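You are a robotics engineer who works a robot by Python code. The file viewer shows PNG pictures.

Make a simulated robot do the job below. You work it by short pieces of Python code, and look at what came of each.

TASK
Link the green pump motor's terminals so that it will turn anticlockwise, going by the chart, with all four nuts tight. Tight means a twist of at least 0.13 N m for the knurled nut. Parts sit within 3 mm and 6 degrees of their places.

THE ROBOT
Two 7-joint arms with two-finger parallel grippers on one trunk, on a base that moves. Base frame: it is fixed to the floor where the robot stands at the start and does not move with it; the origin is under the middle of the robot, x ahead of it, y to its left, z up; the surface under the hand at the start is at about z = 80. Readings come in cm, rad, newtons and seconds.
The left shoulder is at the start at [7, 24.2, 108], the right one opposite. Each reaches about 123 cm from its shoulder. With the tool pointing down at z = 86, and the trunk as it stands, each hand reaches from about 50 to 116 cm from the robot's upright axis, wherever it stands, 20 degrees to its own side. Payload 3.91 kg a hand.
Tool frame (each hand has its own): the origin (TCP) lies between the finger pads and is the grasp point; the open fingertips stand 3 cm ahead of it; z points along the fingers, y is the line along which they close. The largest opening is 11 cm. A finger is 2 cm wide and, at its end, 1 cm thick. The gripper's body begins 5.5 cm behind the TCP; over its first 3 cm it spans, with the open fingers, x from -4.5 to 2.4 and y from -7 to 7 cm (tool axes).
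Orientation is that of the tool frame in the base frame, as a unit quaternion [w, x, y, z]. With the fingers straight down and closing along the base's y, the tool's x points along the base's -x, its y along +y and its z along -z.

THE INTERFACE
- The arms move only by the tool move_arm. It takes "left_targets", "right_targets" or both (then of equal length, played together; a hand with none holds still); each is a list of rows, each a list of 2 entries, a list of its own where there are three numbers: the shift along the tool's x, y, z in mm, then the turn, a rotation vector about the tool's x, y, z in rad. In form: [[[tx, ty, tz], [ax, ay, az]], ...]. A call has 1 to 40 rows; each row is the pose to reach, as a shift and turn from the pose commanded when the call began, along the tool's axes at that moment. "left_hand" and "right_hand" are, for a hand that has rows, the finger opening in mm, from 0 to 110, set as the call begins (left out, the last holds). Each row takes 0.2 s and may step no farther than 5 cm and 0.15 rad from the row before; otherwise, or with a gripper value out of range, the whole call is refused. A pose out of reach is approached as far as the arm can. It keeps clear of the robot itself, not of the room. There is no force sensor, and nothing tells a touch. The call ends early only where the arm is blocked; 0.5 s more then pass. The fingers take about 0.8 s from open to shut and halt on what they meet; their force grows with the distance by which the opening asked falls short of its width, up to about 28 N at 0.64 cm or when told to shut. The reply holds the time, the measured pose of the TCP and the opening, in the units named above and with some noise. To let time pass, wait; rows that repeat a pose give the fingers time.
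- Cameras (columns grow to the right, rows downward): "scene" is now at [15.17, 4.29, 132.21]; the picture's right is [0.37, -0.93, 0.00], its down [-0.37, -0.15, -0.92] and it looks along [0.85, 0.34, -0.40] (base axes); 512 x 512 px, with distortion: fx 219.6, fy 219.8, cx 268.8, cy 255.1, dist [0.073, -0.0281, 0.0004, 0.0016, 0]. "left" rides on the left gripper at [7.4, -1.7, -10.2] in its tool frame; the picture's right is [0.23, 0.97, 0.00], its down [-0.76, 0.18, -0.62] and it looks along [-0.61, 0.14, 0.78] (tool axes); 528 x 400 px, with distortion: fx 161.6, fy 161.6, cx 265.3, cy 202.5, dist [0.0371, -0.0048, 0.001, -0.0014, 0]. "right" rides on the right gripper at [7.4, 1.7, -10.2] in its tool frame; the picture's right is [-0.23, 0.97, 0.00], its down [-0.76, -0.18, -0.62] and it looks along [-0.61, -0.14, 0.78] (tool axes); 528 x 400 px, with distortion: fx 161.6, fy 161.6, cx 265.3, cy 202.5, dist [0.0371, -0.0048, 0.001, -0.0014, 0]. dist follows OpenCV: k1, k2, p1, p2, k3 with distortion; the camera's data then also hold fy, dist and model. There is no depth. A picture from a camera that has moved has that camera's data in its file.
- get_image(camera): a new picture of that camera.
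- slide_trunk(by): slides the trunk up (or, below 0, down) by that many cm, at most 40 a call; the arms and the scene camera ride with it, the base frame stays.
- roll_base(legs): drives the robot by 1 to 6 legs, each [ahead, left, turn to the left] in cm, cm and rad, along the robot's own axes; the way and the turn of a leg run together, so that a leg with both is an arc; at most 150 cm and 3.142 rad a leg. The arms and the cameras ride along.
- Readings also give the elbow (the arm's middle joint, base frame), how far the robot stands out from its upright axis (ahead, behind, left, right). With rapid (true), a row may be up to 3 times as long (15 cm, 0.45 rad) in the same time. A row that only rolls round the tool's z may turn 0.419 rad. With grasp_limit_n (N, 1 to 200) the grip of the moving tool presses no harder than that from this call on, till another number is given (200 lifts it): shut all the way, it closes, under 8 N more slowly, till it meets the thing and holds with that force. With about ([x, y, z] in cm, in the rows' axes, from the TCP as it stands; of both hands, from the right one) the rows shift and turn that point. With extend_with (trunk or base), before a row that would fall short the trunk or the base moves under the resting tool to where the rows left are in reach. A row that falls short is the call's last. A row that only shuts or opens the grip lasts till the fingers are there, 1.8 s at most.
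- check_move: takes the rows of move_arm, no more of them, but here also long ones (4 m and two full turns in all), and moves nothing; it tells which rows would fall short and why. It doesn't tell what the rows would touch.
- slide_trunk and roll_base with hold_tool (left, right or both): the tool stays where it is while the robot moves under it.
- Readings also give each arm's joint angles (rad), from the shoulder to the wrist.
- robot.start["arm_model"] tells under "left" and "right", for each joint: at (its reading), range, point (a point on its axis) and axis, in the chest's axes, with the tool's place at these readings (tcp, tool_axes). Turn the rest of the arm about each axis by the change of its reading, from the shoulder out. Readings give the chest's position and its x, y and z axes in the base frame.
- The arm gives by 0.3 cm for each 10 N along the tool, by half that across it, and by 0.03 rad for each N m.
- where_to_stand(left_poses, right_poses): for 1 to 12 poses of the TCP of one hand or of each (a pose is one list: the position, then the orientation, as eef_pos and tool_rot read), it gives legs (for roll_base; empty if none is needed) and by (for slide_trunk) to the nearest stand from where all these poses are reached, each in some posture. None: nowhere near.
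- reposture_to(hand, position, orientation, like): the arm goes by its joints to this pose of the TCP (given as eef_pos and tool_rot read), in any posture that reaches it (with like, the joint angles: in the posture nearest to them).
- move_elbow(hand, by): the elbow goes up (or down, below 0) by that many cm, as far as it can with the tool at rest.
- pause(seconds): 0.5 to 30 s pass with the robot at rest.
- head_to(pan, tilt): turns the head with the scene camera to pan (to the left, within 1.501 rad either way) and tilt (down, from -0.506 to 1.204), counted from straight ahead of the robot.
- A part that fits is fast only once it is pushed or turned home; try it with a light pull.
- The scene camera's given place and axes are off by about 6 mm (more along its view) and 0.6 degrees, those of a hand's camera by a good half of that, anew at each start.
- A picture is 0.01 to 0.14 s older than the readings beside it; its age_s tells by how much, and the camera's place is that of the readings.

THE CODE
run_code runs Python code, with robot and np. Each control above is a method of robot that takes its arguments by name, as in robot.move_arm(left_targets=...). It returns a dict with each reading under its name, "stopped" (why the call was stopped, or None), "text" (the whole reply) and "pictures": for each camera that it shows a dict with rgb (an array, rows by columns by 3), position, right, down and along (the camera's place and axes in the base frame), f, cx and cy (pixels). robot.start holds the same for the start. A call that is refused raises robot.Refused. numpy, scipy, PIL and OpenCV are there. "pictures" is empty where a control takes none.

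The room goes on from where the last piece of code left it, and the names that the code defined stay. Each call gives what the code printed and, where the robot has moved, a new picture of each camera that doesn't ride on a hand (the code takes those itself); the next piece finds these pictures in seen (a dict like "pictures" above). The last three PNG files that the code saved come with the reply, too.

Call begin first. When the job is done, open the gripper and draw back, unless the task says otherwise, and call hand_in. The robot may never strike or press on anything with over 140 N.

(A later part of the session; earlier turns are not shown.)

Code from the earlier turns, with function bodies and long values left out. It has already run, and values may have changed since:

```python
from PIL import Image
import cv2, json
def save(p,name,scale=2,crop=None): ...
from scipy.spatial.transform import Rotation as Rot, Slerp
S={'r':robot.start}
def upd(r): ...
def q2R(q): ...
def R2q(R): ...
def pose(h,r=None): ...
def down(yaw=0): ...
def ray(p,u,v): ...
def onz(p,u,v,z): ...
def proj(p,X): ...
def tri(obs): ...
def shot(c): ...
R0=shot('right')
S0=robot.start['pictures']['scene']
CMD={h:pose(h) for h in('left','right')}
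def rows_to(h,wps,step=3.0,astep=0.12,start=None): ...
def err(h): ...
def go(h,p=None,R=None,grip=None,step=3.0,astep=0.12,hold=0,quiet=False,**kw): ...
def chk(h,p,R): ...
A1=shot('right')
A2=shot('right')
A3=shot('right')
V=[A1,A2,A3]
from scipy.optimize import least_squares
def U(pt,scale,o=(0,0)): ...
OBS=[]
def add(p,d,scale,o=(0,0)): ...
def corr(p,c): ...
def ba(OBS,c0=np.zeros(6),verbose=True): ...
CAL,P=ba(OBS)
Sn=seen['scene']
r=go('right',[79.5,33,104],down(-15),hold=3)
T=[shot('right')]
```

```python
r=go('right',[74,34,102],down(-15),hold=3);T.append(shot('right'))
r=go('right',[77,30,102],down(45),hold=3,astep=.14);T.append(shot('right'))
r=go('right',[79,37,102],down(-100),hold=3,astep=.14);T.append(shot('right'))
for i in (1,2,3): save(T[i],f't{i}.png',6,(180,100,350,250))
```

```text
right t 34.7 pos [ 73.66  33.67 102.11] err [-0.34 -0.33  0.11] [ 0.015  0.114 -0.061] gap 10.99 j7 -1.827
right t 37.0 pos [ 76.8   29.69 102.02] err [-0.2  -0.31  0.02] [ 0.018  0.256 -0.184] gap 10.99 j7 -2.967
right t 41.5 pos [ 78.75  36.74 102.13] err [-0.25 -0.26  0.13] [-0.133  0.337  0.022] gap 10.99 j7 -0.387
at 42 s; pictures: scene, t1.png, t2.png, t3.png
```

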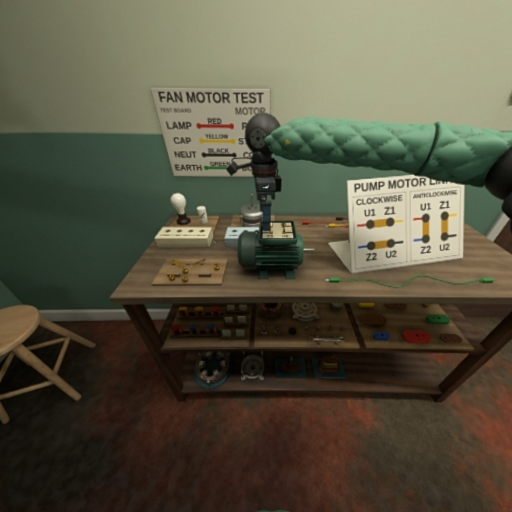

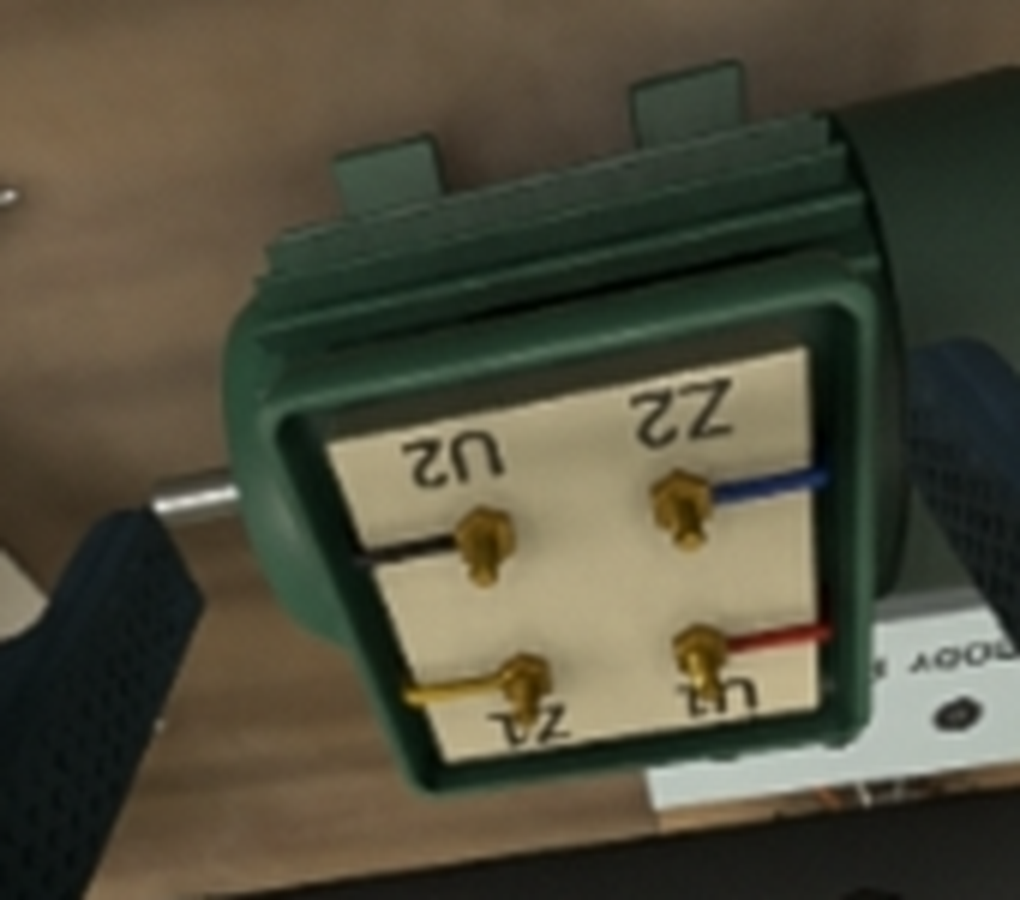

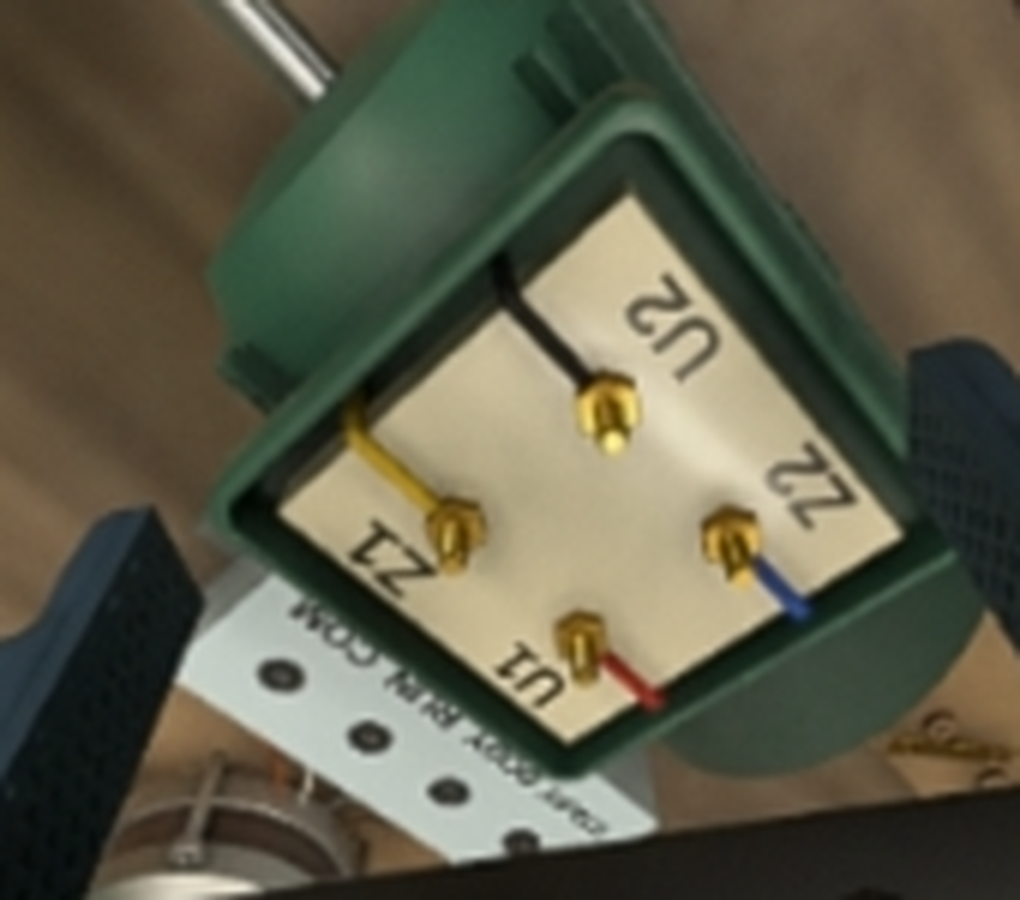

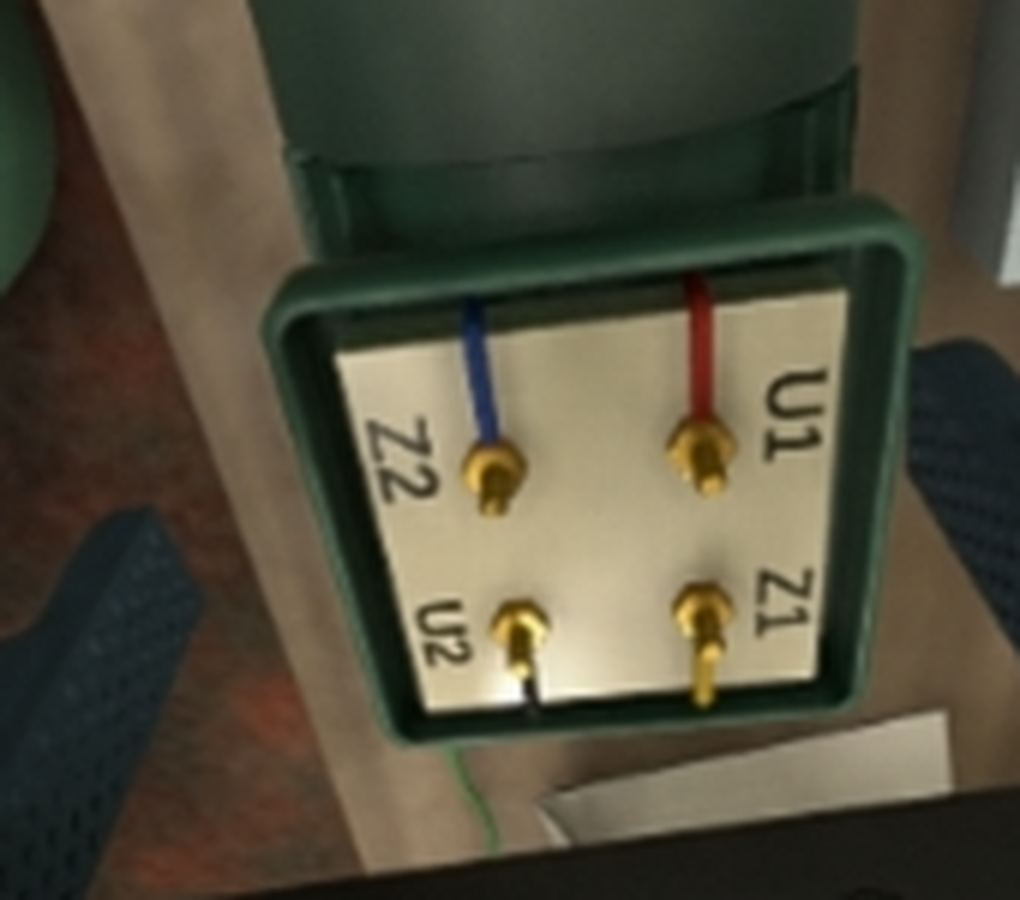

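```python
add(T[0],dict(cU2=(338,313),cZ2=(690,224),cZ1=(444,600),cU1=(711,552),hU2=(460,397),hZ2=(602,364),hZ1=(496,526),hU1=(622,500),tU1=(626,520),tZ1=(495,543)),4,(130,40))
add(T[1],dict(cU2=(327,443),cZ2=(808,346),cZ1=(447,764),cU1=(818,708),hU2=(485,541),hZ2=(681,504),hZ1=(526,684),hU1=(701,655),tU2=(483,576),tZ2=(689,538),tU1=(709,693),tZ1=(526,720)),6,(180,100))
add(T[2],dict(cU2=(630,189),cZ2=(905,534),cZ1=(277,512),cU1=(568,745),hU2=(609,408),hZ2=(731,542),hZ1=(455,530),hU1=(582,642),tU2=(613,441),tZ2=(741,575),tZ1=(451,565),tU1=(585,676)),6,(180,100))
add(T[3],dict(cU2=(425,712),cZ2=(334,354),cZ1=(816,677),cU1=(848,289),hU2=(520,629),hZ2=(494,471),hZ1=(703,613),hU1=(702,452),tU2=(520,667),tZ2=(493,506),tZ1=(710,654),tU1=(711,485)),6,(180,100))
CAL,P=ba(OBS,CAL)
for k,v in P.items():
    if k[0] in 'cht': print(k,v)
for a,b in (('U1','Z2'),('Z1','U2'),('U1','Z1'),('Z2','U2')):
    for s in 'cht':
        d=P[s+a]-P[s+b];print(s,a,b,np.linalg.norm(d).round(3),np.degrees(np.arctan2(d[1],d[0])).round(2))
```

```text
cal [-0.031  0.117  0.092] [-0.039 -8.409  3.869] sd [0.054 0.203 0.255 2.117 2.708 1.997] rms px 0.3984441109352155
cU1 [84.399 35.74  95.831]
cU2 [73.267 29.591 95.779]
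cZ1 [81.915 27.05  95.759]
cZ2 [75.754 38.238 95.846]
hU1 [81.203 34.    96.263]
hU2 [76.403 31.324 96.17 ]
hZ1 [80.169 30.214 96.196]
hZ2 [77.49  35.101 96.185]
tU1 [81.236 33.988 97.452]
tU2 [76.397 31.3   97.39 ]
tZ1 [80.082 30.243 97.478]
tZ2 [77.479 35.067 97.367]
c U1 Z2 8.999 -16.12
h U1 Z2 3.873 -16.51
t U1 Z2 3.91 -16.01
c Z1 U2 9.014 -16.38
h Z1 U2 3.927 -16.42
t Z1 U2 3.835 -16.01
c U1 Z1 9.038 74.05
h U1 Z1 3.925 74.74
t U1 Z1 3.92 72.87
c Z2 U2 8.997 73.95
h Z2 U2 3.93 73.95
t Z2 U2 3.919 73.97
at 42 s; pictures: none, as the robot has not moved
```

```python
r=go('right',[77,33.3,103],down(-16),hold=3,astep=.14)
F={}
for g in (60,30,13,0):
    r=go('right',grip=g,hold=5); F[g]=shot('right'); F[g]['gap']=r['right_finger_gap']
def tool_cam(p,r,h='right'):
    pp,R=pose(h,r); q=corr(p,CAL); o=dict(q)
    o['position']=R.inv().apply(q['position']-pp)
    for k in('right','down','along'): o[k]=R.inv().apply(q[k])
    return o
TC=tool_cam(F[0],r); print({k:v for k,v in TC.items() if k!='rgb'})
def crop(p,box,s): 
    return Image.fromarray(p['rgb']).crop(box).resize(((box[2]-box[0])*s,(box[3]-box[1])*s),Image.BICUBIC)
def gam(im,g=0.6): return Image.fromarray((255*(np.asarray(im)/255.)**g).astype(np.uint8))
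def tile(ims,n,name):
    w,h=ims[0].size;m=(len(ims)+n-1)//n;o=Image.new('RGB',(w*n,h*m))
    for i,im in enumerate(ims): o.paste(im,((i%n)*w,(i//n)*h))
    o.save(name)
tile([gam(crop(F[g],(210,150,330,250),5)) for g in (60,30,13,0)],2,'f.png')
print(proj(TC,[[1,0,3],[-1,0,3],[0,0,3],[0,0,0]]))
```

```text
right t 44.4 pos [ 76.86  33.15 103.12] err [-0.14 -0.15  0.12] [-0.325  0.161 -0.098] gap 10.99 j7 -1.859
right t 46.2 pos [ 76.89  33.11 103.12] err [-0.11 -0.19  0.12] [ 0.356  0.066 -0.098] gap 5.98 j7 -1.861
right t 48.0 pos [ 76.83  33.14 103.14] err [-0.17 -0.16  0.14] [ 0.259  0.195 -0.098] gap 3.0 j7 -1.859
right t 49.8 pos [ 76.85  33.14 103.09] err [-0.15 -0.16  0.09] [ 0.259  0.195 -0.098] gap 1.26 j7 -1.861
right t 51.4 pos [ 76.84  33.14 103.15] err [-0.16 -0.16  0.15] [ 0.     0.    -0.098] gap 0.0 j7 -1.859
{'position': array([  7.344,   1.555, -10.141]), 'right': array([-0.235,  0.972,  0.003]), 'down': array([-0.76 , -0.182, -0.624]), 'along': array([-0.606, -0.149,  0.782]), 'f': 161.6, 'cx': 265.3, 'cy': 202.5, 'fy': 161.6, 'dist': array([ 0.037, -0.005,  0.001, -0.001,  0.   ]), 'model': 'radial', 'age_s': 0.031, 'r': {'stopped': None, 'text': 'taken', 'taken': ''}, 'gap': 0.0}
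[[265.548 167.658]
 [270.425 186.198]
 [268.087 177.311]
 [268.49  196.623]]
at 51 s; pictures: scene, f.png
```

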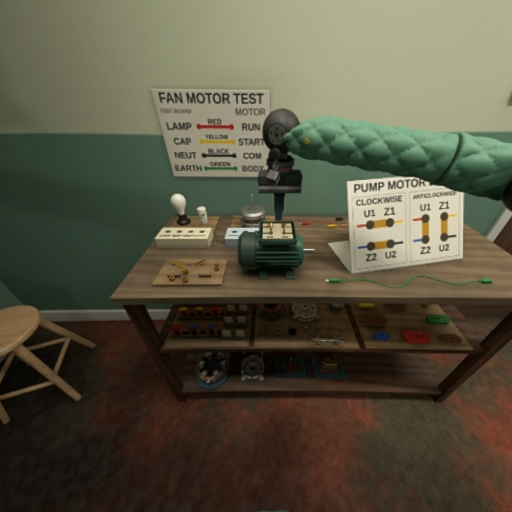

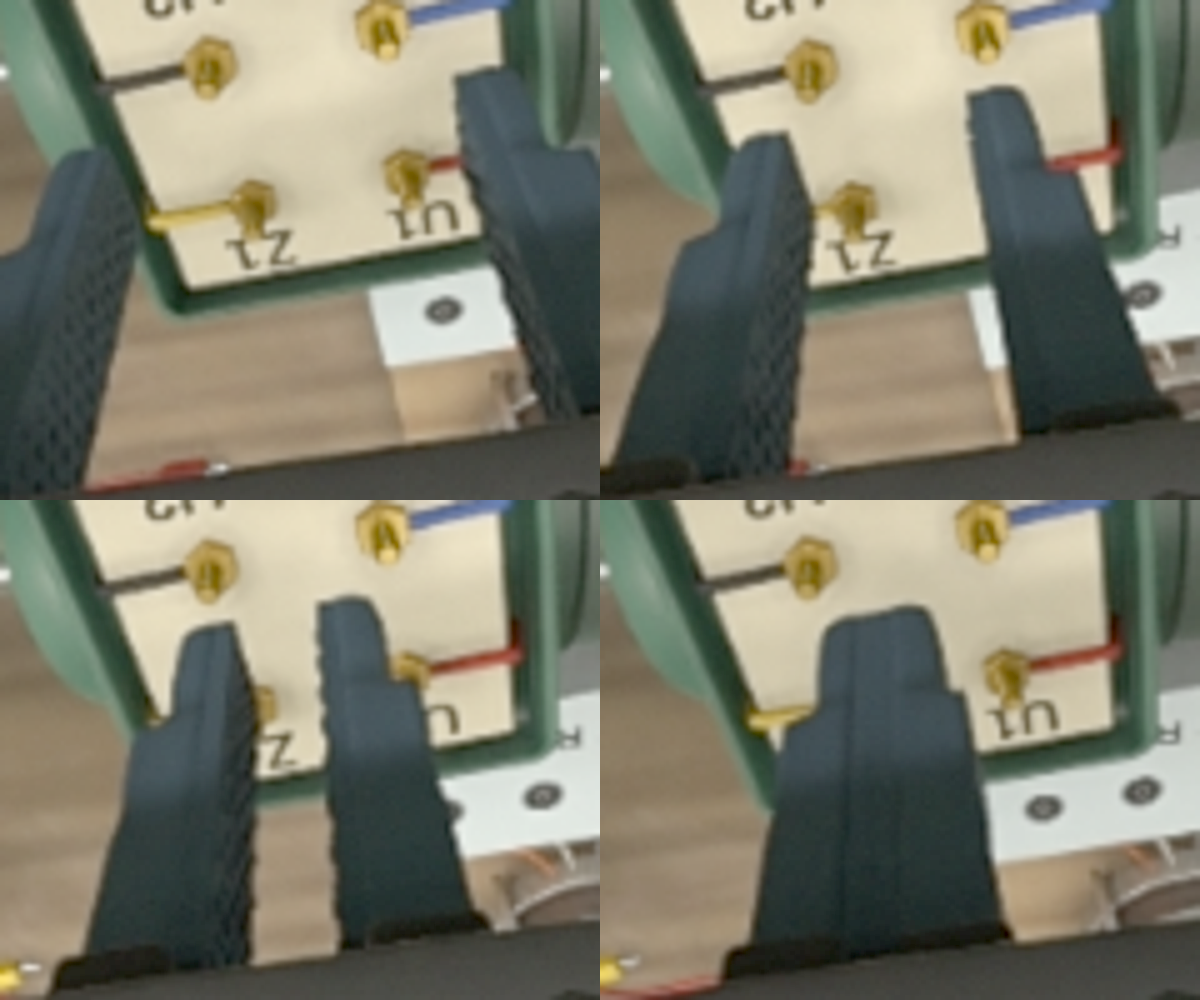

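```python
def shifted(p,dy):
    q=dict(p);q['position']=p['position']-np.array([0,dy,0]);return q
o=[(shifted(TC,-10.99/2),*U((301,577),4,(130,40))),(shifted(TC,10.99/2),*U((806,475),4,(130,40)))]
for g,a,b in((5.98,(107,147),(455,77)),(3.0,(186,133),(367,93)),(1.26,(232,123),(318,103))):
    o+=[(shifted(TC,-g/2),*U(a,5,(210,150))),(shifted(TC,g/2),*U(b,5,(210,150)))]
print('near corner',tri(o))
o=[(shifted(TC,-10.99/2),*U((337,640),4,(130,40))),(shifted(TC,10.99/2),*U((805,550),4,(130,40)))]
for g,a in((5.98,(137,228)),(3.0,(210,205)),(1.26,(252,190))):
    o+=[(shifted(TC,-g/2),*U(a,5,(210,150)))]
print('far corner',tri(o))
# left camera mount
LC_pos=np.array([7.4,-1.7,-10.2])
pp,R=pose('left');pl=shot('left')
LCM=R.inv().as_matrix()@np.array([pl['right'],pl['down'],pl['along']]).T
print(R.inv().apply(pl['position']-pp),LCM)
print(S['r']['text'])
```

```text
near corner (array([ 1.021, -0.081,  2.156]), [0.101, 0.09, 0.036, 0.061, 0.074, 0.08, 0.122, 0.12])
far corner (array([-0.704, -0.181,  2.285]), [0.134, 0.145, 0.082, 0.092, 0.214])
[  7.291  -1.933 -10.023] [[ 0.23  -0.761 -0.606]
 [ 0.973  0.178  0.145]
 [-0.003 -0.623  0.782]]
time: 51.4
left_eef_pos: [76.51, 109.7, 120.5]
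left_tool_rot: [-0.001, 0.132, 0.991, -0.001]
left_finger_gap: 10.99
left_joint angles: [0.319, 1.792, 0.086, 1.752, 1.866, -1.922, 0.208]
left_elbow: [32.42, 127.08, 121.72]
right_eef_pos: [76.84, 33.14, 103.15]
right_tool_rot: [0.0, 0.14, 0.99, 0.0]
right_finger_gap: 0.0
right_joint angles: [1.714, 0.543, -1.491, 1.796, -1.424, 1.686, -1.859]
right_elbow: [45.93, -6.98, 116.15]
right joints allow a turn about the tool's z of: [4.887, -1.047]
trunk travel left (down, up): [-53.4, 40.6]
robot x, y, heading: [6.47, 54.83, -0.264]
stands out: [79.4, 27.0, 85.4, 56.5]
chest position: [6.9, 54.87, 108.9]
chest axes: [[0.9657, -0.2595, -0.0077], [0.2595, 0.9657, -0.0036], [0.0084, 0.0015, 1.0]]
head pan, tilt: [0.002, 0.649]
at 51 s; pictures: none, as the robot has not moved
```

```python
def camM(p): 
    M=np.array([p['right'],p['down'],p['along']]).T;u,_,vt=np.linalg.svd(M);return u@vt
r=go('right',grip=24,hold=2)
print(r['pictures'].keys())
base=CMD['right'][0].copy()
LOG=[]
for d in ([0,0,0],[.05,0,0],[.1,0,0],[.2,0,0],[.2,.05,0],[.2,.1,0],[.2,.2,0],[.2,.2,-.1],[.2,.2,-.2],[0,0,0]):
    r=go('right',base+d,hold=1,quiet=True); p1=pose('right')[0]
    r=upd(robot.pause(seconds=0.5)); p=shot('right'); pp,R=pose('right')
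    LOG.append((p,r))
    print(d,p1-base,pp-base,err('right')[1],R.inv().apply(p['position']-pp),r['time'])
```

```text
right t 52.6 pos [ 76.86  33.15 103.1 ] err [-0.14 -0.15  0.1 ] [ 0.016  0.113 -0.098] gap 2.42 j7 -1.859
dict_keys([])
[0, 0, 0] [-0.15 -0.15  0.1 ] [-0.15 -0.15  0.1 ] [ 0.016  0.113 -0.098] [  7.483   1.621 -10.136] 53.6
[0.05, 0, 0] [-0.15 -0.15  0.1 ] [-0.15 -0.15  0.1 ] [ 0.016  0.113 -0.098] [  7.483   1.621 -10.136] 54.6
[0.1, 0, 0] [ 0.   -0.35  0.12] [ 0.   -0.34  0.12] [ 0.016  0.113 -0.098] [  7.519   1.746 -10.086] 55.9
[0.2, 0, 0] [ 0.06 -0.19  0.2 ] [ 0.05 -0.19  0.2 ] [ 0.016  0.113 -0.098] [  7.49    1.609 -10.096] 56.9
[0.2, 0.05, 0] [ 0.09 -0.2   0.23] [ 0.1  -0.21  0.19] [ 0.016  0.113 -0.098] [  7.523   1.652 -10.136] 58.1
[0.2, 0.1, 0] [ 0.1  -0.21  0.19] [ 0.1  -0.21  0.19] [ 0.016  0.113 -0.098] [  7.523   1.652 -10.136] 59.1
[0.2, 0.2, 0] [ 0.   -0.12  0.16] [ 0.   -0.13  0.15] [ 0.016  0.113 -0.098] [  7.515   1.768 -10.236] 60.4
[0.2, 0.2, -0.1] [ 0.05 -0.04 -0.01] [ 0.05 -0.04  0.  ] [ 0.     0.    -0.098] [  7.498   1.708 -10.12 ] 61.4
[0.2, 0.2, -0.2] [-0.05  0.02  0.02] [-0.06  0.02  0.03] [ 0.     0.    -0.098] [  7.355   1.645 -10.08 ] 62.4
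[0, 0, 0] [-0.05 -0.2   0.08] [-0.11 -0.07  0.03] [ 0.016  0.113 -0.098] [  7.501   1.575 -10.206] 63.4
at 63 s; pictures: scene
```

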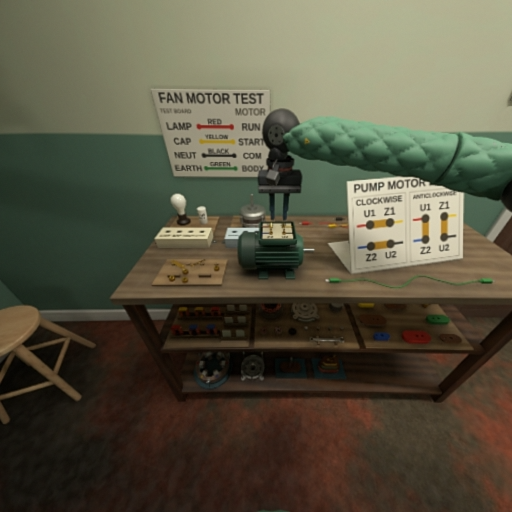

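```python
def gray(p): return cv2.cvtColor(p['rgb'],cv2.COLOR_RGB2GRAY).astype(np.float32)
g0=gray(LOG[0][0]); 
Xc=(P['hZ2']+P['hU2'])/2
uc=proj(corr(LOG[0][0],CAL),Xc)[0]; print(uc)
box=(int(uc[0])-35,int(uc[1])-30,int(uc[0])+35,int(uc[1])+10)
ds=([0,0,0],[.05,0,0],[.1,0,0],[.2,0,0],[.2,.05,0],[.2,.1,0],[.2,.2,0],[.2,.2,-.1],[.2,.2,-.2],[0,0,0])
for d,(p,r) in zip(ds,LOG):
    g=gray(p);W=np.array([[1,0,box[0]],[0,1,box[1]]],np.float32)
    _,W=cv2.findTransformECC(g0[box[1]:box[3],box[0]:box[2]],g,W,cv2.MOTION_TRANSLATION,(3,100,1e-6),None,1)
    q=dict(corr(LOG[0][0],CAL));q['position']=q['position']+d
    print(d,p['position']-LOG[0][0]['position'],p['along'],'seen',W[:,2]-box[:2],'by cam',proj(corr(p,CAL),Xc)[0]-uc,'by cmd',proj(q,Xc)[0]-uc)
```

```text
[268.724 159.986]
[0, 0, 0] [0. 0. 0.] [ 0.544 -0.304 -0.782] seen [0. 0.] by cam [0. 0.] by cmd [0. 0.]
[0.05, 0, 0] [0. 0. 0.] [ 0.544 -0.304 -0.782] seen [0.006 0.008] by cam [0. 0.] by cmd [-0.218 -0.371]
[0.1, 0, 0] [ 0.15 -0.06 -0.03] [ 0.544 -0.304 -0.782] seen [-0.356 -1.164] by cam [-0.24  -1.304] by cmd [-0.436 -0.743]
[0.2, 0, 0] [ 0.19 -0.05  0.06] [ 0.542 -0.306 -0.782] seen [-0.628 -2.306] by cam [-0.145 -1.776] by cmd [-0.874 -1.491]
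[0.2, 0.05, 0] [ 0.22 -0.02  0.09] [ 0.543 -0.305 -0.782] seen [-1.376 -1.455] by cam [-0.745 -2.13 ] by cmd [-1.268 -1.278]
[0.2, 0.1, 0] [ 0.22 -0.02  0.09] [ 0.543 -0.305 -0.782] seen [-1.396 -1.449] by cam [-0.75 -2.13] by cmd [-1.661 -1.066]
[0.2, 0.2, 0] [0.16 0.17 0.15] [ 0.544 -0.305 -0.782] seen [-2.148 -0.621] by cam [-1.933 -1.067] by cmd [-2.445 -0.643]
[0.2, 0.2, -0.1] [ 0.19  0.2  -0.13] [ 0.545 -0.306 -0.781] seen [-2.254 -0.26 ] by cam [-2.302 -0.52 ] by cmd [-2.444 -0.267]
[0.2, 0.2, -0.2] [ 0.2   0.16 -0.14] [ 0.545 -0.305 -0.781] seen [-2.279  0.157] by cam [-2.15  -0.642] by cmd [-2.444  0.112]
[0, 0, 0] [0.01 0.04 0.  ] [ 0.544 -0.304 -0.782] seen [-0.307 -0.353] by cam [-0.392  0.043] by cmd [0. 0.]
at 63 s; pictures: none, as the robot has not moved
```

```python
CMD['right']=(CMD['right'][0]+[-.17,-.28,.10],Rot.from_rotvec(np.radians([0,.11,-.06]))*CMD['right'][1])
r=go('right',[86,69.3,103],down(-15),grip=15)
r=go('right',[86,69.3,85.4],down(-15),hold=2)
def shift(pa,pb,uc,w=14):
    box=(int(uc[0])-w,int(uc[1])-w,int(uc[0])+w,int(uc[1])+w)
    W=np.array([[1,0,box[0]],[0,1,box[1]]],np.float32)
    _,W=cv2.findTransformECC(gray(pa)[box[1]:box[3],box[0]:box[2]],gray(pb),W,cv2.MOTION_TRANSLATION,(3,100,1e-6),None,1)
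    return W[:,2]-box[:2]
p0=shot('right');uc=proj(corr(p0,CAL),P['n3'])[0];print(uc)
for z in np.arange(85.2,83.1,-0.2):
    r=go('right',[86,69.3,z],hold=1,quiet=True);p=shot('right')
    q=dict(corr(p0,CAL));q['position']=q['position']+[0,0,z-85.4]
    print(round(z,2),pose('right')[0],'seen',shift(p0,p,uc),'exp',proj(q,P['n3'])[0]-uc)
    if pose('right')[0][2]-z>0.33: break
save(p,'a.png',4,(130,40,400,260))
r=go('right',[86,69.3,88])
```

```text
right t 66.5 pos [ 86.03  69.24 103.13] err [ 0.03 -0.06  0.13] [-0.242 -0.084 -0.061] gap 1.49 j7 -1.758
right t 68.3 pos [86.16 69.4  85.19] err [ 0.16  0.1  -0.21] [-0.015 -0.114 -0.061] gap 1.49 j7 -1.745
[195.668 182.004]
85.2 [86.13 69.24 85.24] seen [-0.302  0.178] exp [-0.746  1.149]
85.0 [86.18 69.35 85.09] seen [-1.109  1.243] exp [-1.509  2.322]
84.8 [86.01 69.4  84.82] seen [-1.286  3.605] exp [-2.289  3.52 ]
84.6 [85.94 69.38 84.6 ] seen [-15.491   2.284] exp [-3.086  4.745]
Traceback (most recent call last):
  File "code17", line 14, in <module>
    print(round(z,2),pose('right')[0],'seen',shift(p0,p,uc),'exp',proj(q,P['n3'])[0]-uc)
                                             ~~~~~^^^^^^^^^
  File "code17", line 8, in shift
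    _,W=cv2.findTransformECC(gray(pa)[box[1]:box[3],box[0]:box[2]],gray(pb),W,cv2.MOTION_TRANSLATION,(3,100,1e-6),None,1)
        ~~~~~~~~~~~~~~~~~~~~^^^^^^^^^^^^^^^^^^^^^^^^^^^^^^^^^^^^^^^^^^^^^^^^^^^^^^^^^^^^^^^^^^^^^^^^^^^^^^^^^^^^^^^^^^^^^
cv2.error: OpenCV(4.12.0) /io/opencv/modules/video/src/ecc.cpp:589: error: (-7:Iterations do not converge) The algorithm stopped before its convergence. The correlation is going to be minimized. Images may be uncorrelated or non-overlapped in function 'findTransformECC'
at 71 s; pictures: scene
```

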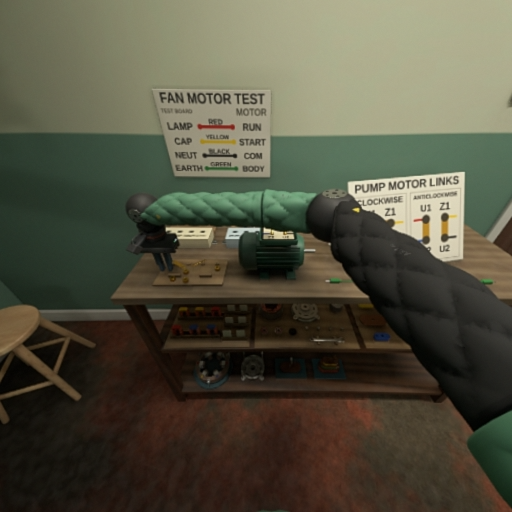

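```python
def shift(pa,pb,uc,w=14):
    box=(int(uc[0])-w,int(uc[1])-w,int(uc[0])+w,int(uc[1])+w)
    t=gray(pa)[box[1]:box[3],box[0]:box[2]];g=gray(pb);m=10
    cc=cv2.matchTemplate(g[box[1]-m:box[3]+m,box[0]-m:box[2]+m],t,cv2.TM_CCOEFF_NORMED)
    j,i=np.unravel_index(cc.argmax(),cc.shape)
    W=np.array([[1,0,box[0]+i-m],[0,1,box[1]+j-m]],np.float32)
    try: _,W=cv2.findTransformECC(t,g,W,cv2.MOTION_TRANSLATION,(3,100,1e-6),None,1)
    except cv2.error: pass
    return W[:,2]-box[:2]
print(CMD['right'][0],pose('right')[0])
pp=shot('right')
for z in np.arange(84.2,83.1,-0.2):
    r=go('right',[86,69.3,z],hold=1,quiet=True);p=shot('right')
    uc=proj(corr(pp,CAL),P['n3'])[0]
    print(round(z,2),pose('right')[0],p['position'][2]-10.15,'step seen',shift(pp,p,uc)); pp=p
    if pose('right')[0][2]-z>0.33: break
save(p,'a.png',4,(130,40,400,260))
r=go('right',[86,69.3,88])
```

```text
[86.  69.3 84.4] [85.84 69.29 84.42]
84.2 [85.95 69.38 84.26] 84.30999999999999 step seen [-0.639  1.036]
84.0 [86.01 69.23 83.98] 83.99 step seen [-0.65   1.122]
83.8 [85.88 69.25 83.7 ] 83.80999999999999 step seen [-1.613  1.491]
83.6 [85.87 69.25 83.65] 83.75999999999999 step seen [-0.011  0.34 ]
83.4 [85.87 69.25 83.65] 83.77 step seen [-0.007  0.027]
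83.2 [85.87 69.25 83.65] 83.77 step seen [-0.01  -0.044]
right t 74.9 pos [85.94 69.46 87.95] err [-0.06  0.16 -0.05] [-0.015 -0.114 -0.061] gap 1.49 j7 -1.744
at 75 s; pictures: scene, a.png
```

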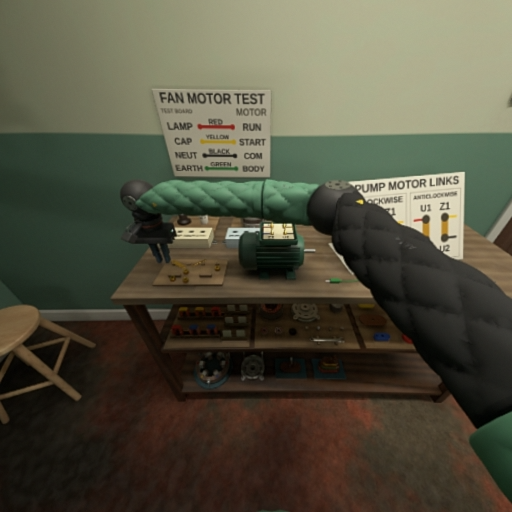

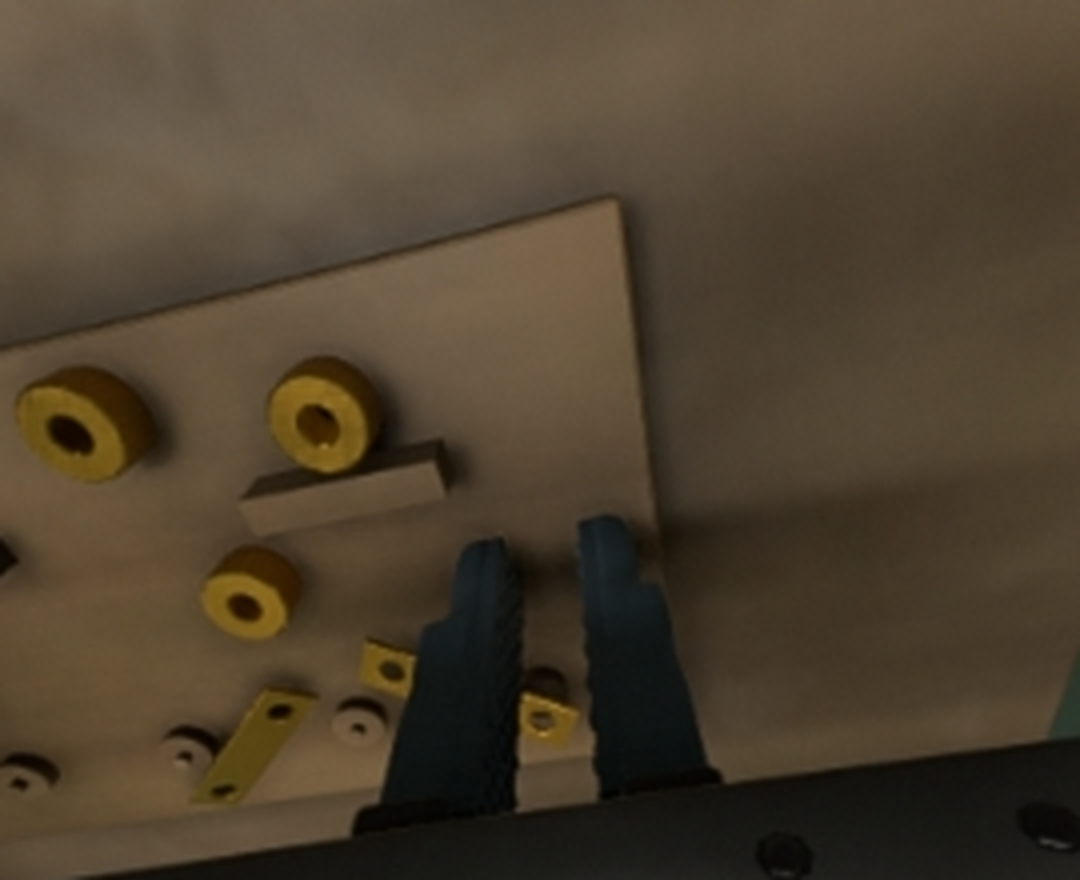

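```python
TIP=2.25
cA=np.mean([P[k] for k in('Aa','Ab','Ac','Ad','A1','A2')],0)
dA=(P['Ac']+P['Ad']-P['Aa']-P['Ab']);dA/=np.linalg.norm(dA)
def frame(x,zhint=(0,0,-1)):
    x=np.array(x,float);x/=np.linalg.norm(x);z=np.array(zhint,float);z-=x*(x@z);z/=np.linalg.norm(z)
    return Rot.from_matrix(np.array([x,np.cross(z,x),z]).T)
for s in (1,-1):
    R=frame(s*dA);print(s,chk('right',cA+R.apply([0,0,-TIP-1.5]),R))
RA=frame(dA)
gA=cA-0.1*dA+RA.apply([0,0,-TIP+0.38])
r=go('right',gA+RA.apply([0,0,-4]),RA,grip=24,astep=.14)
r=go('right',gA+RA.apply([0,0,-1.2]),RA,hold=2)
def cam_at(p,h='right'):
    # camera from the commanded pose
    pp,R=CMD[h];q=dict(p);q['position']=pp+R.apply(TC['position'])
    for k in('right','down','along'): q[k]=R.apply(TC[k])
    return q
def show(p,pts,name,box=(215,130,325,230),s=9,q=None,g=0.7,lines=()):
    im=np.array(gam(crop(p,box,s),g)); q=q or corr(p,CAL)
    f=lambda X:[(int(round(((u-box[0]+.5)*s-.5)*4)),int(round(((v-box[1]+.5)*s-.5)*4))) for u,v in proj(q,np.array(X,float))]
    if len(pts):
        for c in f(pts): cv2.circle(im,c,10,(255,0,0),-1,cv2.LINE_AA,2)
    for L in lines:
        cv2.polylines(im,[np.array(f(L),np.int32)],True,(0,255,255),1,cv2.LINE_AA,2)
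    im=Image.fromarray(im)
    if name: im.save(name)
    return im
p=shot('right')
show(p,[P[k] for k in('Aa','Ab','Ac','Ad','A1','A2')],'a.png',q=cam_at(p))
```

```text
1 every row is in reach
-1 every row is in reach
right t 79.0 pos [87.25 64.88 87.99] err [-0.001 -0.028  0.047] [ 0.192  0.052 -0.091] gap 2.39 j7 0.356
right t 79.9 pos [87.8  65.18 85.34] err [ 0.152 -0.133  0.139] [ 0.226 -0.057  0.009] gap 2.39 j7 0.347
at 80 s; pictures: scene, a.png
```

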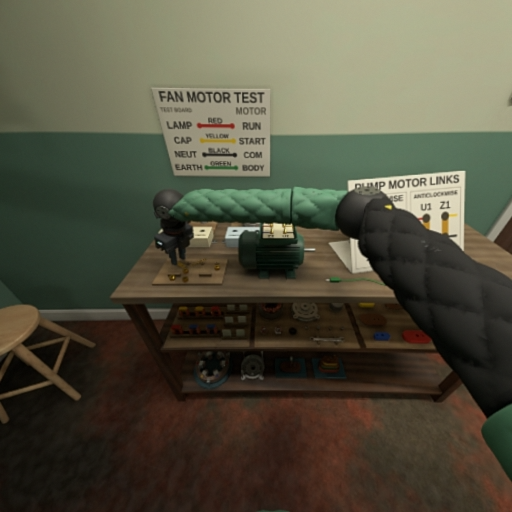

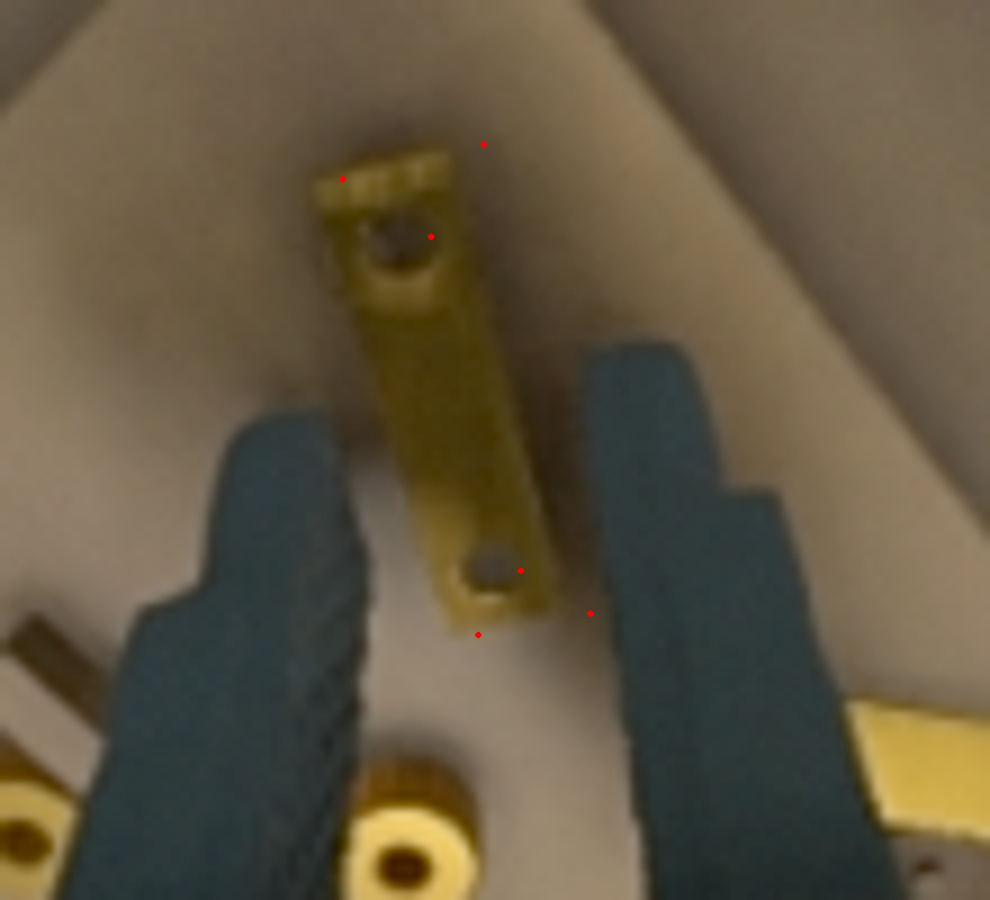

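```python
TC['position']=np.array([7.28,1.636,-10.19])
r=upd(robot.pause(seconds=1.5));print(err('right'),r['chest position'],r['chest axes'])
p=shot('right')
a=show(p,[P[k] for k in('Aa','Ab','Ac','Ad','A1','A2')],None,q=cam_at(p),s=5)
b=show(p,[P[k] for k in('Aa','Ab','Ac','Ad','A1','A2')],None,s=5)
tile([a,b],2,'a.png')
print(p['position'],corr(p,CAL)['position']-cam_at(p)['position'])
```

```text
(array([ 0.182, -0.113,  0.109]), array([ 0.11 , -0.106,  0.103])) [7.15, 55.15, 108.66] [[0.9657, -0.2595, -0.008], [0.2595, 0.9657, -0.0061], [0.0094, 0.0038, 0.9999]]
[92.57 67.7  96.76] [ 0.065 -0.136  0.079]
at 81 s; pictures: scene, a.png
```

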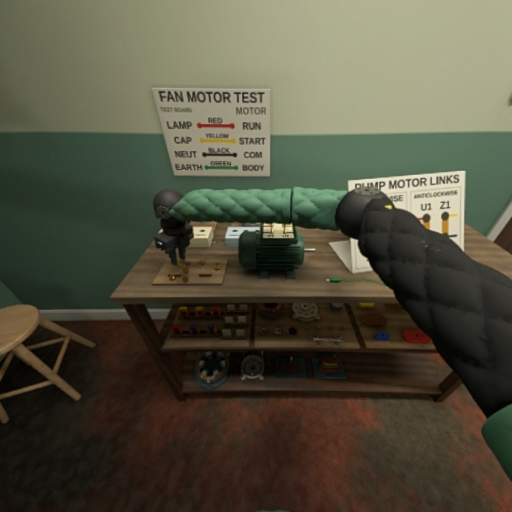

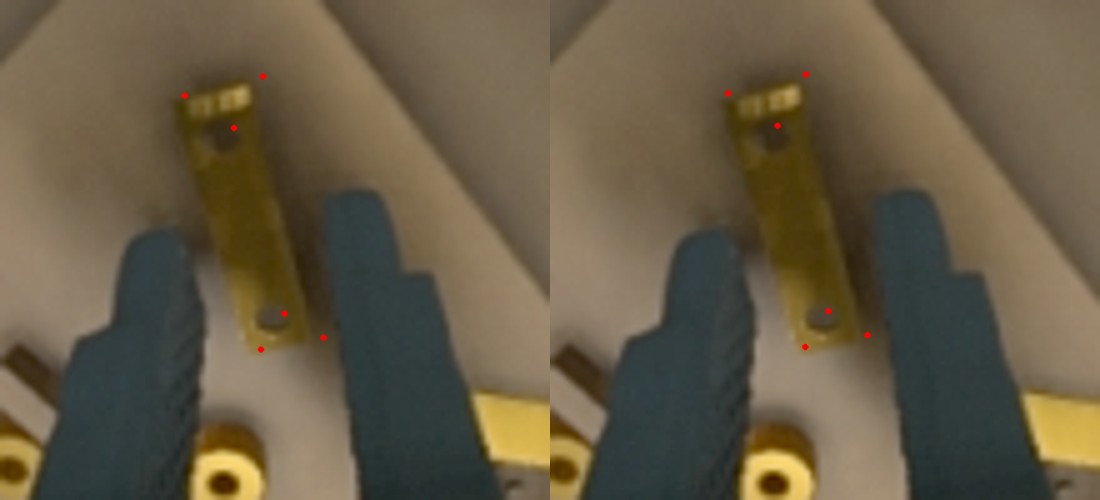

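```python
Roff=Rot.from_rotvec(np.radians([0,.11,-.06]))
lst=list(zip(V,(-15,-15,-15,40,-75,-135)))+list(zip(T,(-15,-15,45,-100)))
Ms=Rot.from_matrix([ (Roff*down(y)).inv().as_matrix()@camM(p) for p,y in lst])
Mn=Ms.mean(); print(Mn.as_matrix().T,np.degrees((Ms*Mn.inv()).as_rotvec()).std(0))
NOMP=np.array([7.43,1.69,-10.18])
def mkTC(CAL):
    q={k:v for k,v in V[0].items() if k not in('rgb','r')};q['position']=NOMP;q['right'],q['down'],q['along']=Mn.as_matrix().T
    return corr(q,CAL)
TC=mkTC(CAL);print(TC)
o=[(shifted(TC,-10.99/2),*U((301,577),4,(130,40))),(shifted(TC,10.99/2),*U((806,475),4,(130,40)))]
for g,a,b in((5.98,(107,147),(455,77)),(3.0,(186,133),(367,93)),(1.26,(232,123),(318,103))):
    o+=[(shifted(TC,-g/2),*U(a,5,(210,150))),(shifted(TC,g/2),*U(b,5,(210,150)))]
print('near corner',tri(o))
zt=TIP-0.38+1.2
for pt in((224,133),(271,317),(178,99),(250,82),(249,353),(309,341)): print(onz(TC,*U(pt,5,(215,130)),zt+0.1))
```

```text
[[-0.226  0.974  0.001]
 [-0.763 -0.176 -0.623]
 [-0.606 -0.141  0.783]] [0.081 0.122 0.095]
{'position': array([  7.292,   1.626, -10.181]), 'right': array([-0.234,  0.972,  0.005]), 'down': array([-0.762, -0.18 , -0.623]), 'along': array([-0.604, -0.149,  0.783]), 'f': 161.6, 'cx': 265.3, 'cy': 202.5, 'fy': 161.6, 'dist': array([ 0.037, -0.005,  0.001, -0.001,  0.   ]), 'model': 'radial', 'age_s': 0.025}
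near corner (array([ 0.989, -0.019,  2.124]), [0.09, 0.084, 0.03, 0.056, 0.075, 0.08, 0.122, 0.121])
[ 2.034 -0.226  3.17 ]
[-1.91  -0.293  3.17 ]
[ 2.779 -0.822  3.17 ]
[2.776 0.414 3.17 ]
[-2.699 -0.942  3.17 ]
[-2.68   0.337  3.17 ]
at 81 s; pictures: none, as the robot has not moved
```

```python
def rel(h,d,rot=(0,0,0),**kw):
    p,R=CMD[h];return go(h,p+R.apply(d),R*Rot.from_rotvec(rot),**kw)
r=rel('right',[0,-.25,0.6],hold=1)
r=rel('right',[0,0,0.6],hold=2)
p1=shot('right')
r=go('right',grip=0,hold=6,grasp_limit_n=12)
p2=shot('right')
def linkpts(z,cx=0,cy=0): return [[cx+a,cy+b,z] for a,b in((2.72,.65),(2.72,-.65),(-2.72,-.65),(-2.72,.65),(1.96,0),(-1.96,0))]
tile([show(p,linkpts(TIP-.38,.06),None,q=TC,s=6) for p in(p1,p2)],2,'a.png')
```

```text
right t 82.0 pos [87.54 65.49 84.61] err [-0.015 -0.085 -0.003] [ 0.11  -0.106  0.103] gap 2.39 j7 0.353
right t 82.6 pos [87.74 65.56 84.27] err [ 0.1   -0.102  0.244] [ 0.11  -0.106  0.103] gap 2.39 j7 0.349
right t 85.0 pos [87.88 65.56 84.1 ] err [ 0.24  -0.102  0.074] [0.093 0.258 0.023] gap 1.35 j7 0.347
at 85 s; pictures: scene, a.png
```

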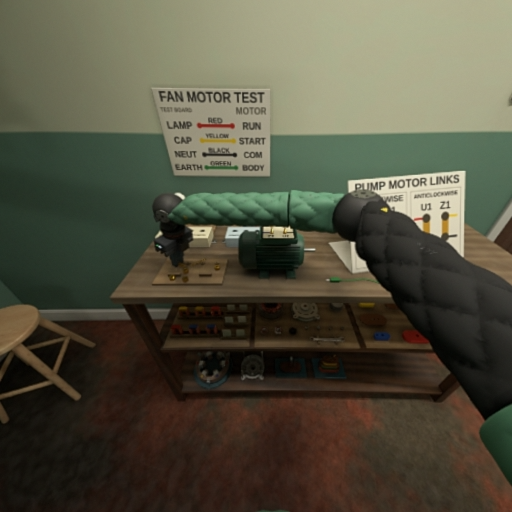

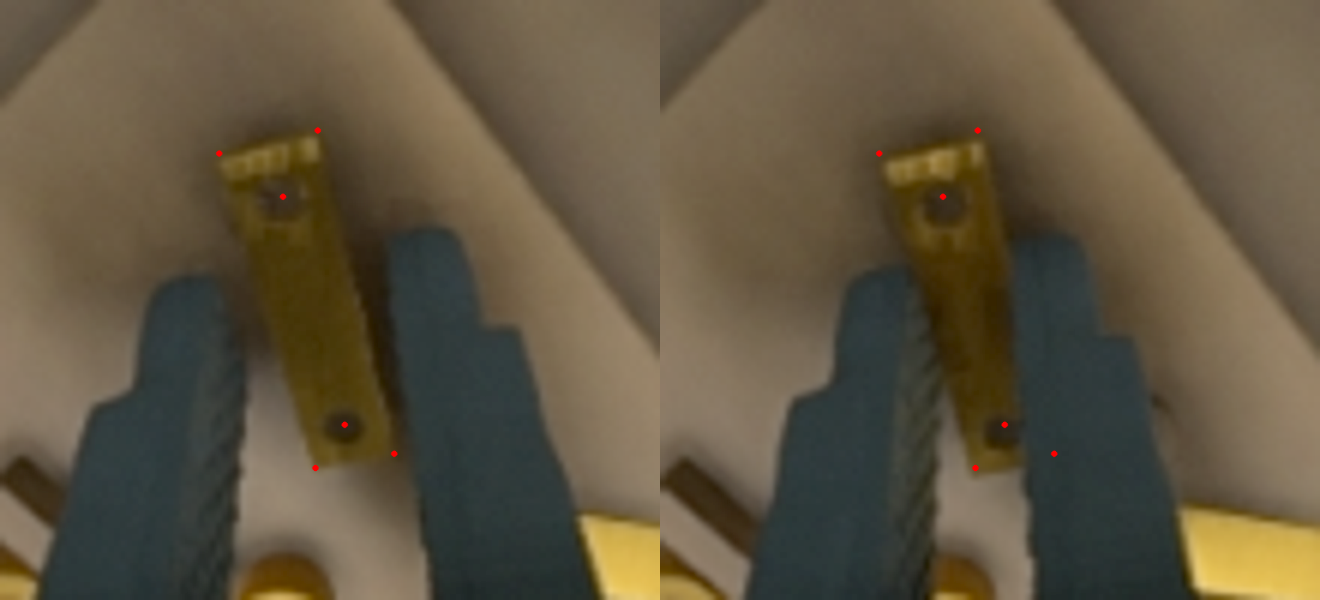

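```python
r=rel('right',[0,0,-1.5],step=.5)
r=rel('right',[0,0,-4],step=1.5,hold=1)
p1=shot('right')
show(p1,linkpts(TIP-.38,.06),'a.png',q=TC)
```

```text
right t 86.1 pos [87.44 65.36 85.51] err [ 0.013 -0.085  0.015] [0.144 0.403 0.143] gap 1.35 j7 0.353
right t 87.2 pos [86.79 64.94 89.46] err [-0.07   0.073  0.048] [0.093 0.258 0.023] gap 1.35 j7 0.361
at 87 s; pictures: scene, a.png
```

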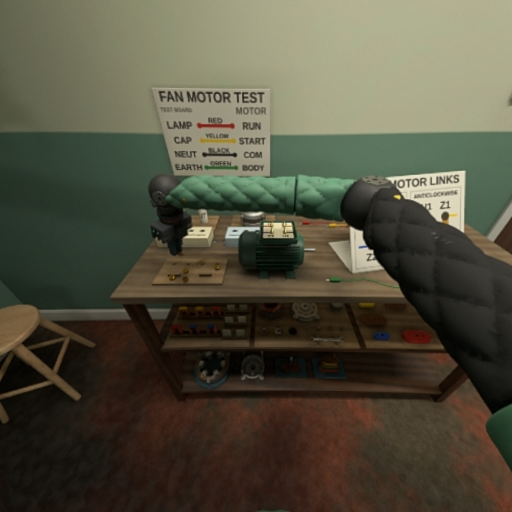

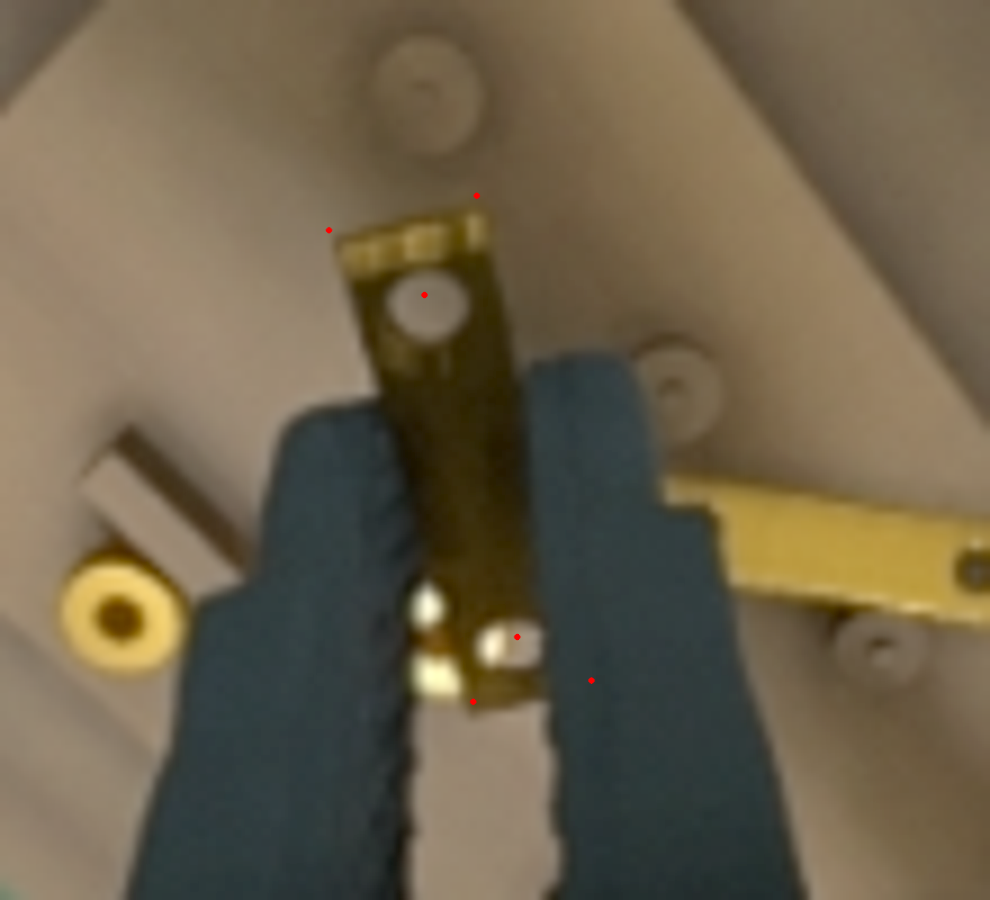

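```python
from scipy.ndimage import map_coordinates, gaussian_filter
BC=np.array([78.83,32.66,95.80]);BY=-16.2
BR=Rot.from_rotvec([0,0,np.radians(BY)])
SG={'U1':(1,1),'Z1':(1,-1),'Z2':(-1,1),'U2':(-1,-1)}
HS=1.955
def bw(x): return BC+BR.apply(x)
def wb(X): return BR.inv().apply(np.array(X)-BC)
def stud(n,z=1.6): return bw([SG[n][0]*HS,SG[n][1]*HS,z])
def moved(q,x,piv=None):
    piv=BC if piv is None else piv
    R=Rot.from_rotvec([x[4] if len(x)>4 else 0,x[5] if len(x)>4 else 0,x[3] if len(x)>3 else 0]);o=dict(q);o['position']=piv+R.apply(q['position']-piv)+x[:3]
    for k in('right','down','along'): o[k]=R.apply(q[k])
    return o
def model(k):
    s=SG[k[1:]]
    return {'c':bw([s[0]*4.5,s[1]*4.5,0]),'h':stud(k[1:],.4),'t':stud(k[1:],1.62)}[k[0]]
TQ=[]
for p in T:
    ob=[(k,uv) for pp,k,uv in OBS if pp is p];q=corr(p,CAL)
    s=least_squares(lambda x:(proj(moved(q,x),np.array([model(k) for k,_ in ob]))-np.array([uv for _,uv in ob])).ravel(),np.zeros(4))
    print(s.x,np.sqrt(np.mean(s.fun**2)));TQ.append(moved(q,s.x))
RES=0.04;gs=np.arange(-5,5.001,RES);GU,GV=np.meshgrid(gs,gs,indexing='ij')
GW=bw(np.c_[GU.ravel(),GV.ravel(),0*GU.ravel()])
def fproj(q,X):
    Xc=(X-q['position'])@np.array([q['right'],q['down'],q['along']]).T
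    x=Xc[:,0]/Xc[:,2];y=Xc[:,1]/Xc[:,2];r2=x*x+y*y;k1,k2,p1,p2,k3=q['dist'];f=1+k1*r2+k2*r2*r2
    return np.c_[q['f']*(x*f+2*p1*x*y+p2*(r2+2*x*x))+q['cx'],q['fy']*(y*f+p1*(r2+2*y*y)+2*p2*x*y)+q['cy']]
def ortho(p,q,z=0):
    uv=fproj(q,GW+[0,0,z]).astype(np.float32).reshape(*GU.shape,2)
    return cv2.remap(p['rgb'],uv[...,0],uv[...,1],cv2.INTER_CUBIC)
OR=[ortho(p,q) for p,q in zip(T,TQ)]
tile([Image.fromarray(o[::-1,::-1]).resize((502,502)) for o in OR],2,'a.png')
```

```text
[-0.033 -0.019  0.044  0.001] 0.197497270941601
[ 0.017 -0.024 -0.115  0.   ] 0.16832415309229687
[ 0.062  0.086 -0.018 -0.   ] 0.17527922055703188
[ 0.103 -0.032 -0.002 -0.001] 0.20478493147865087
at 87 s; pictures: a.png
```

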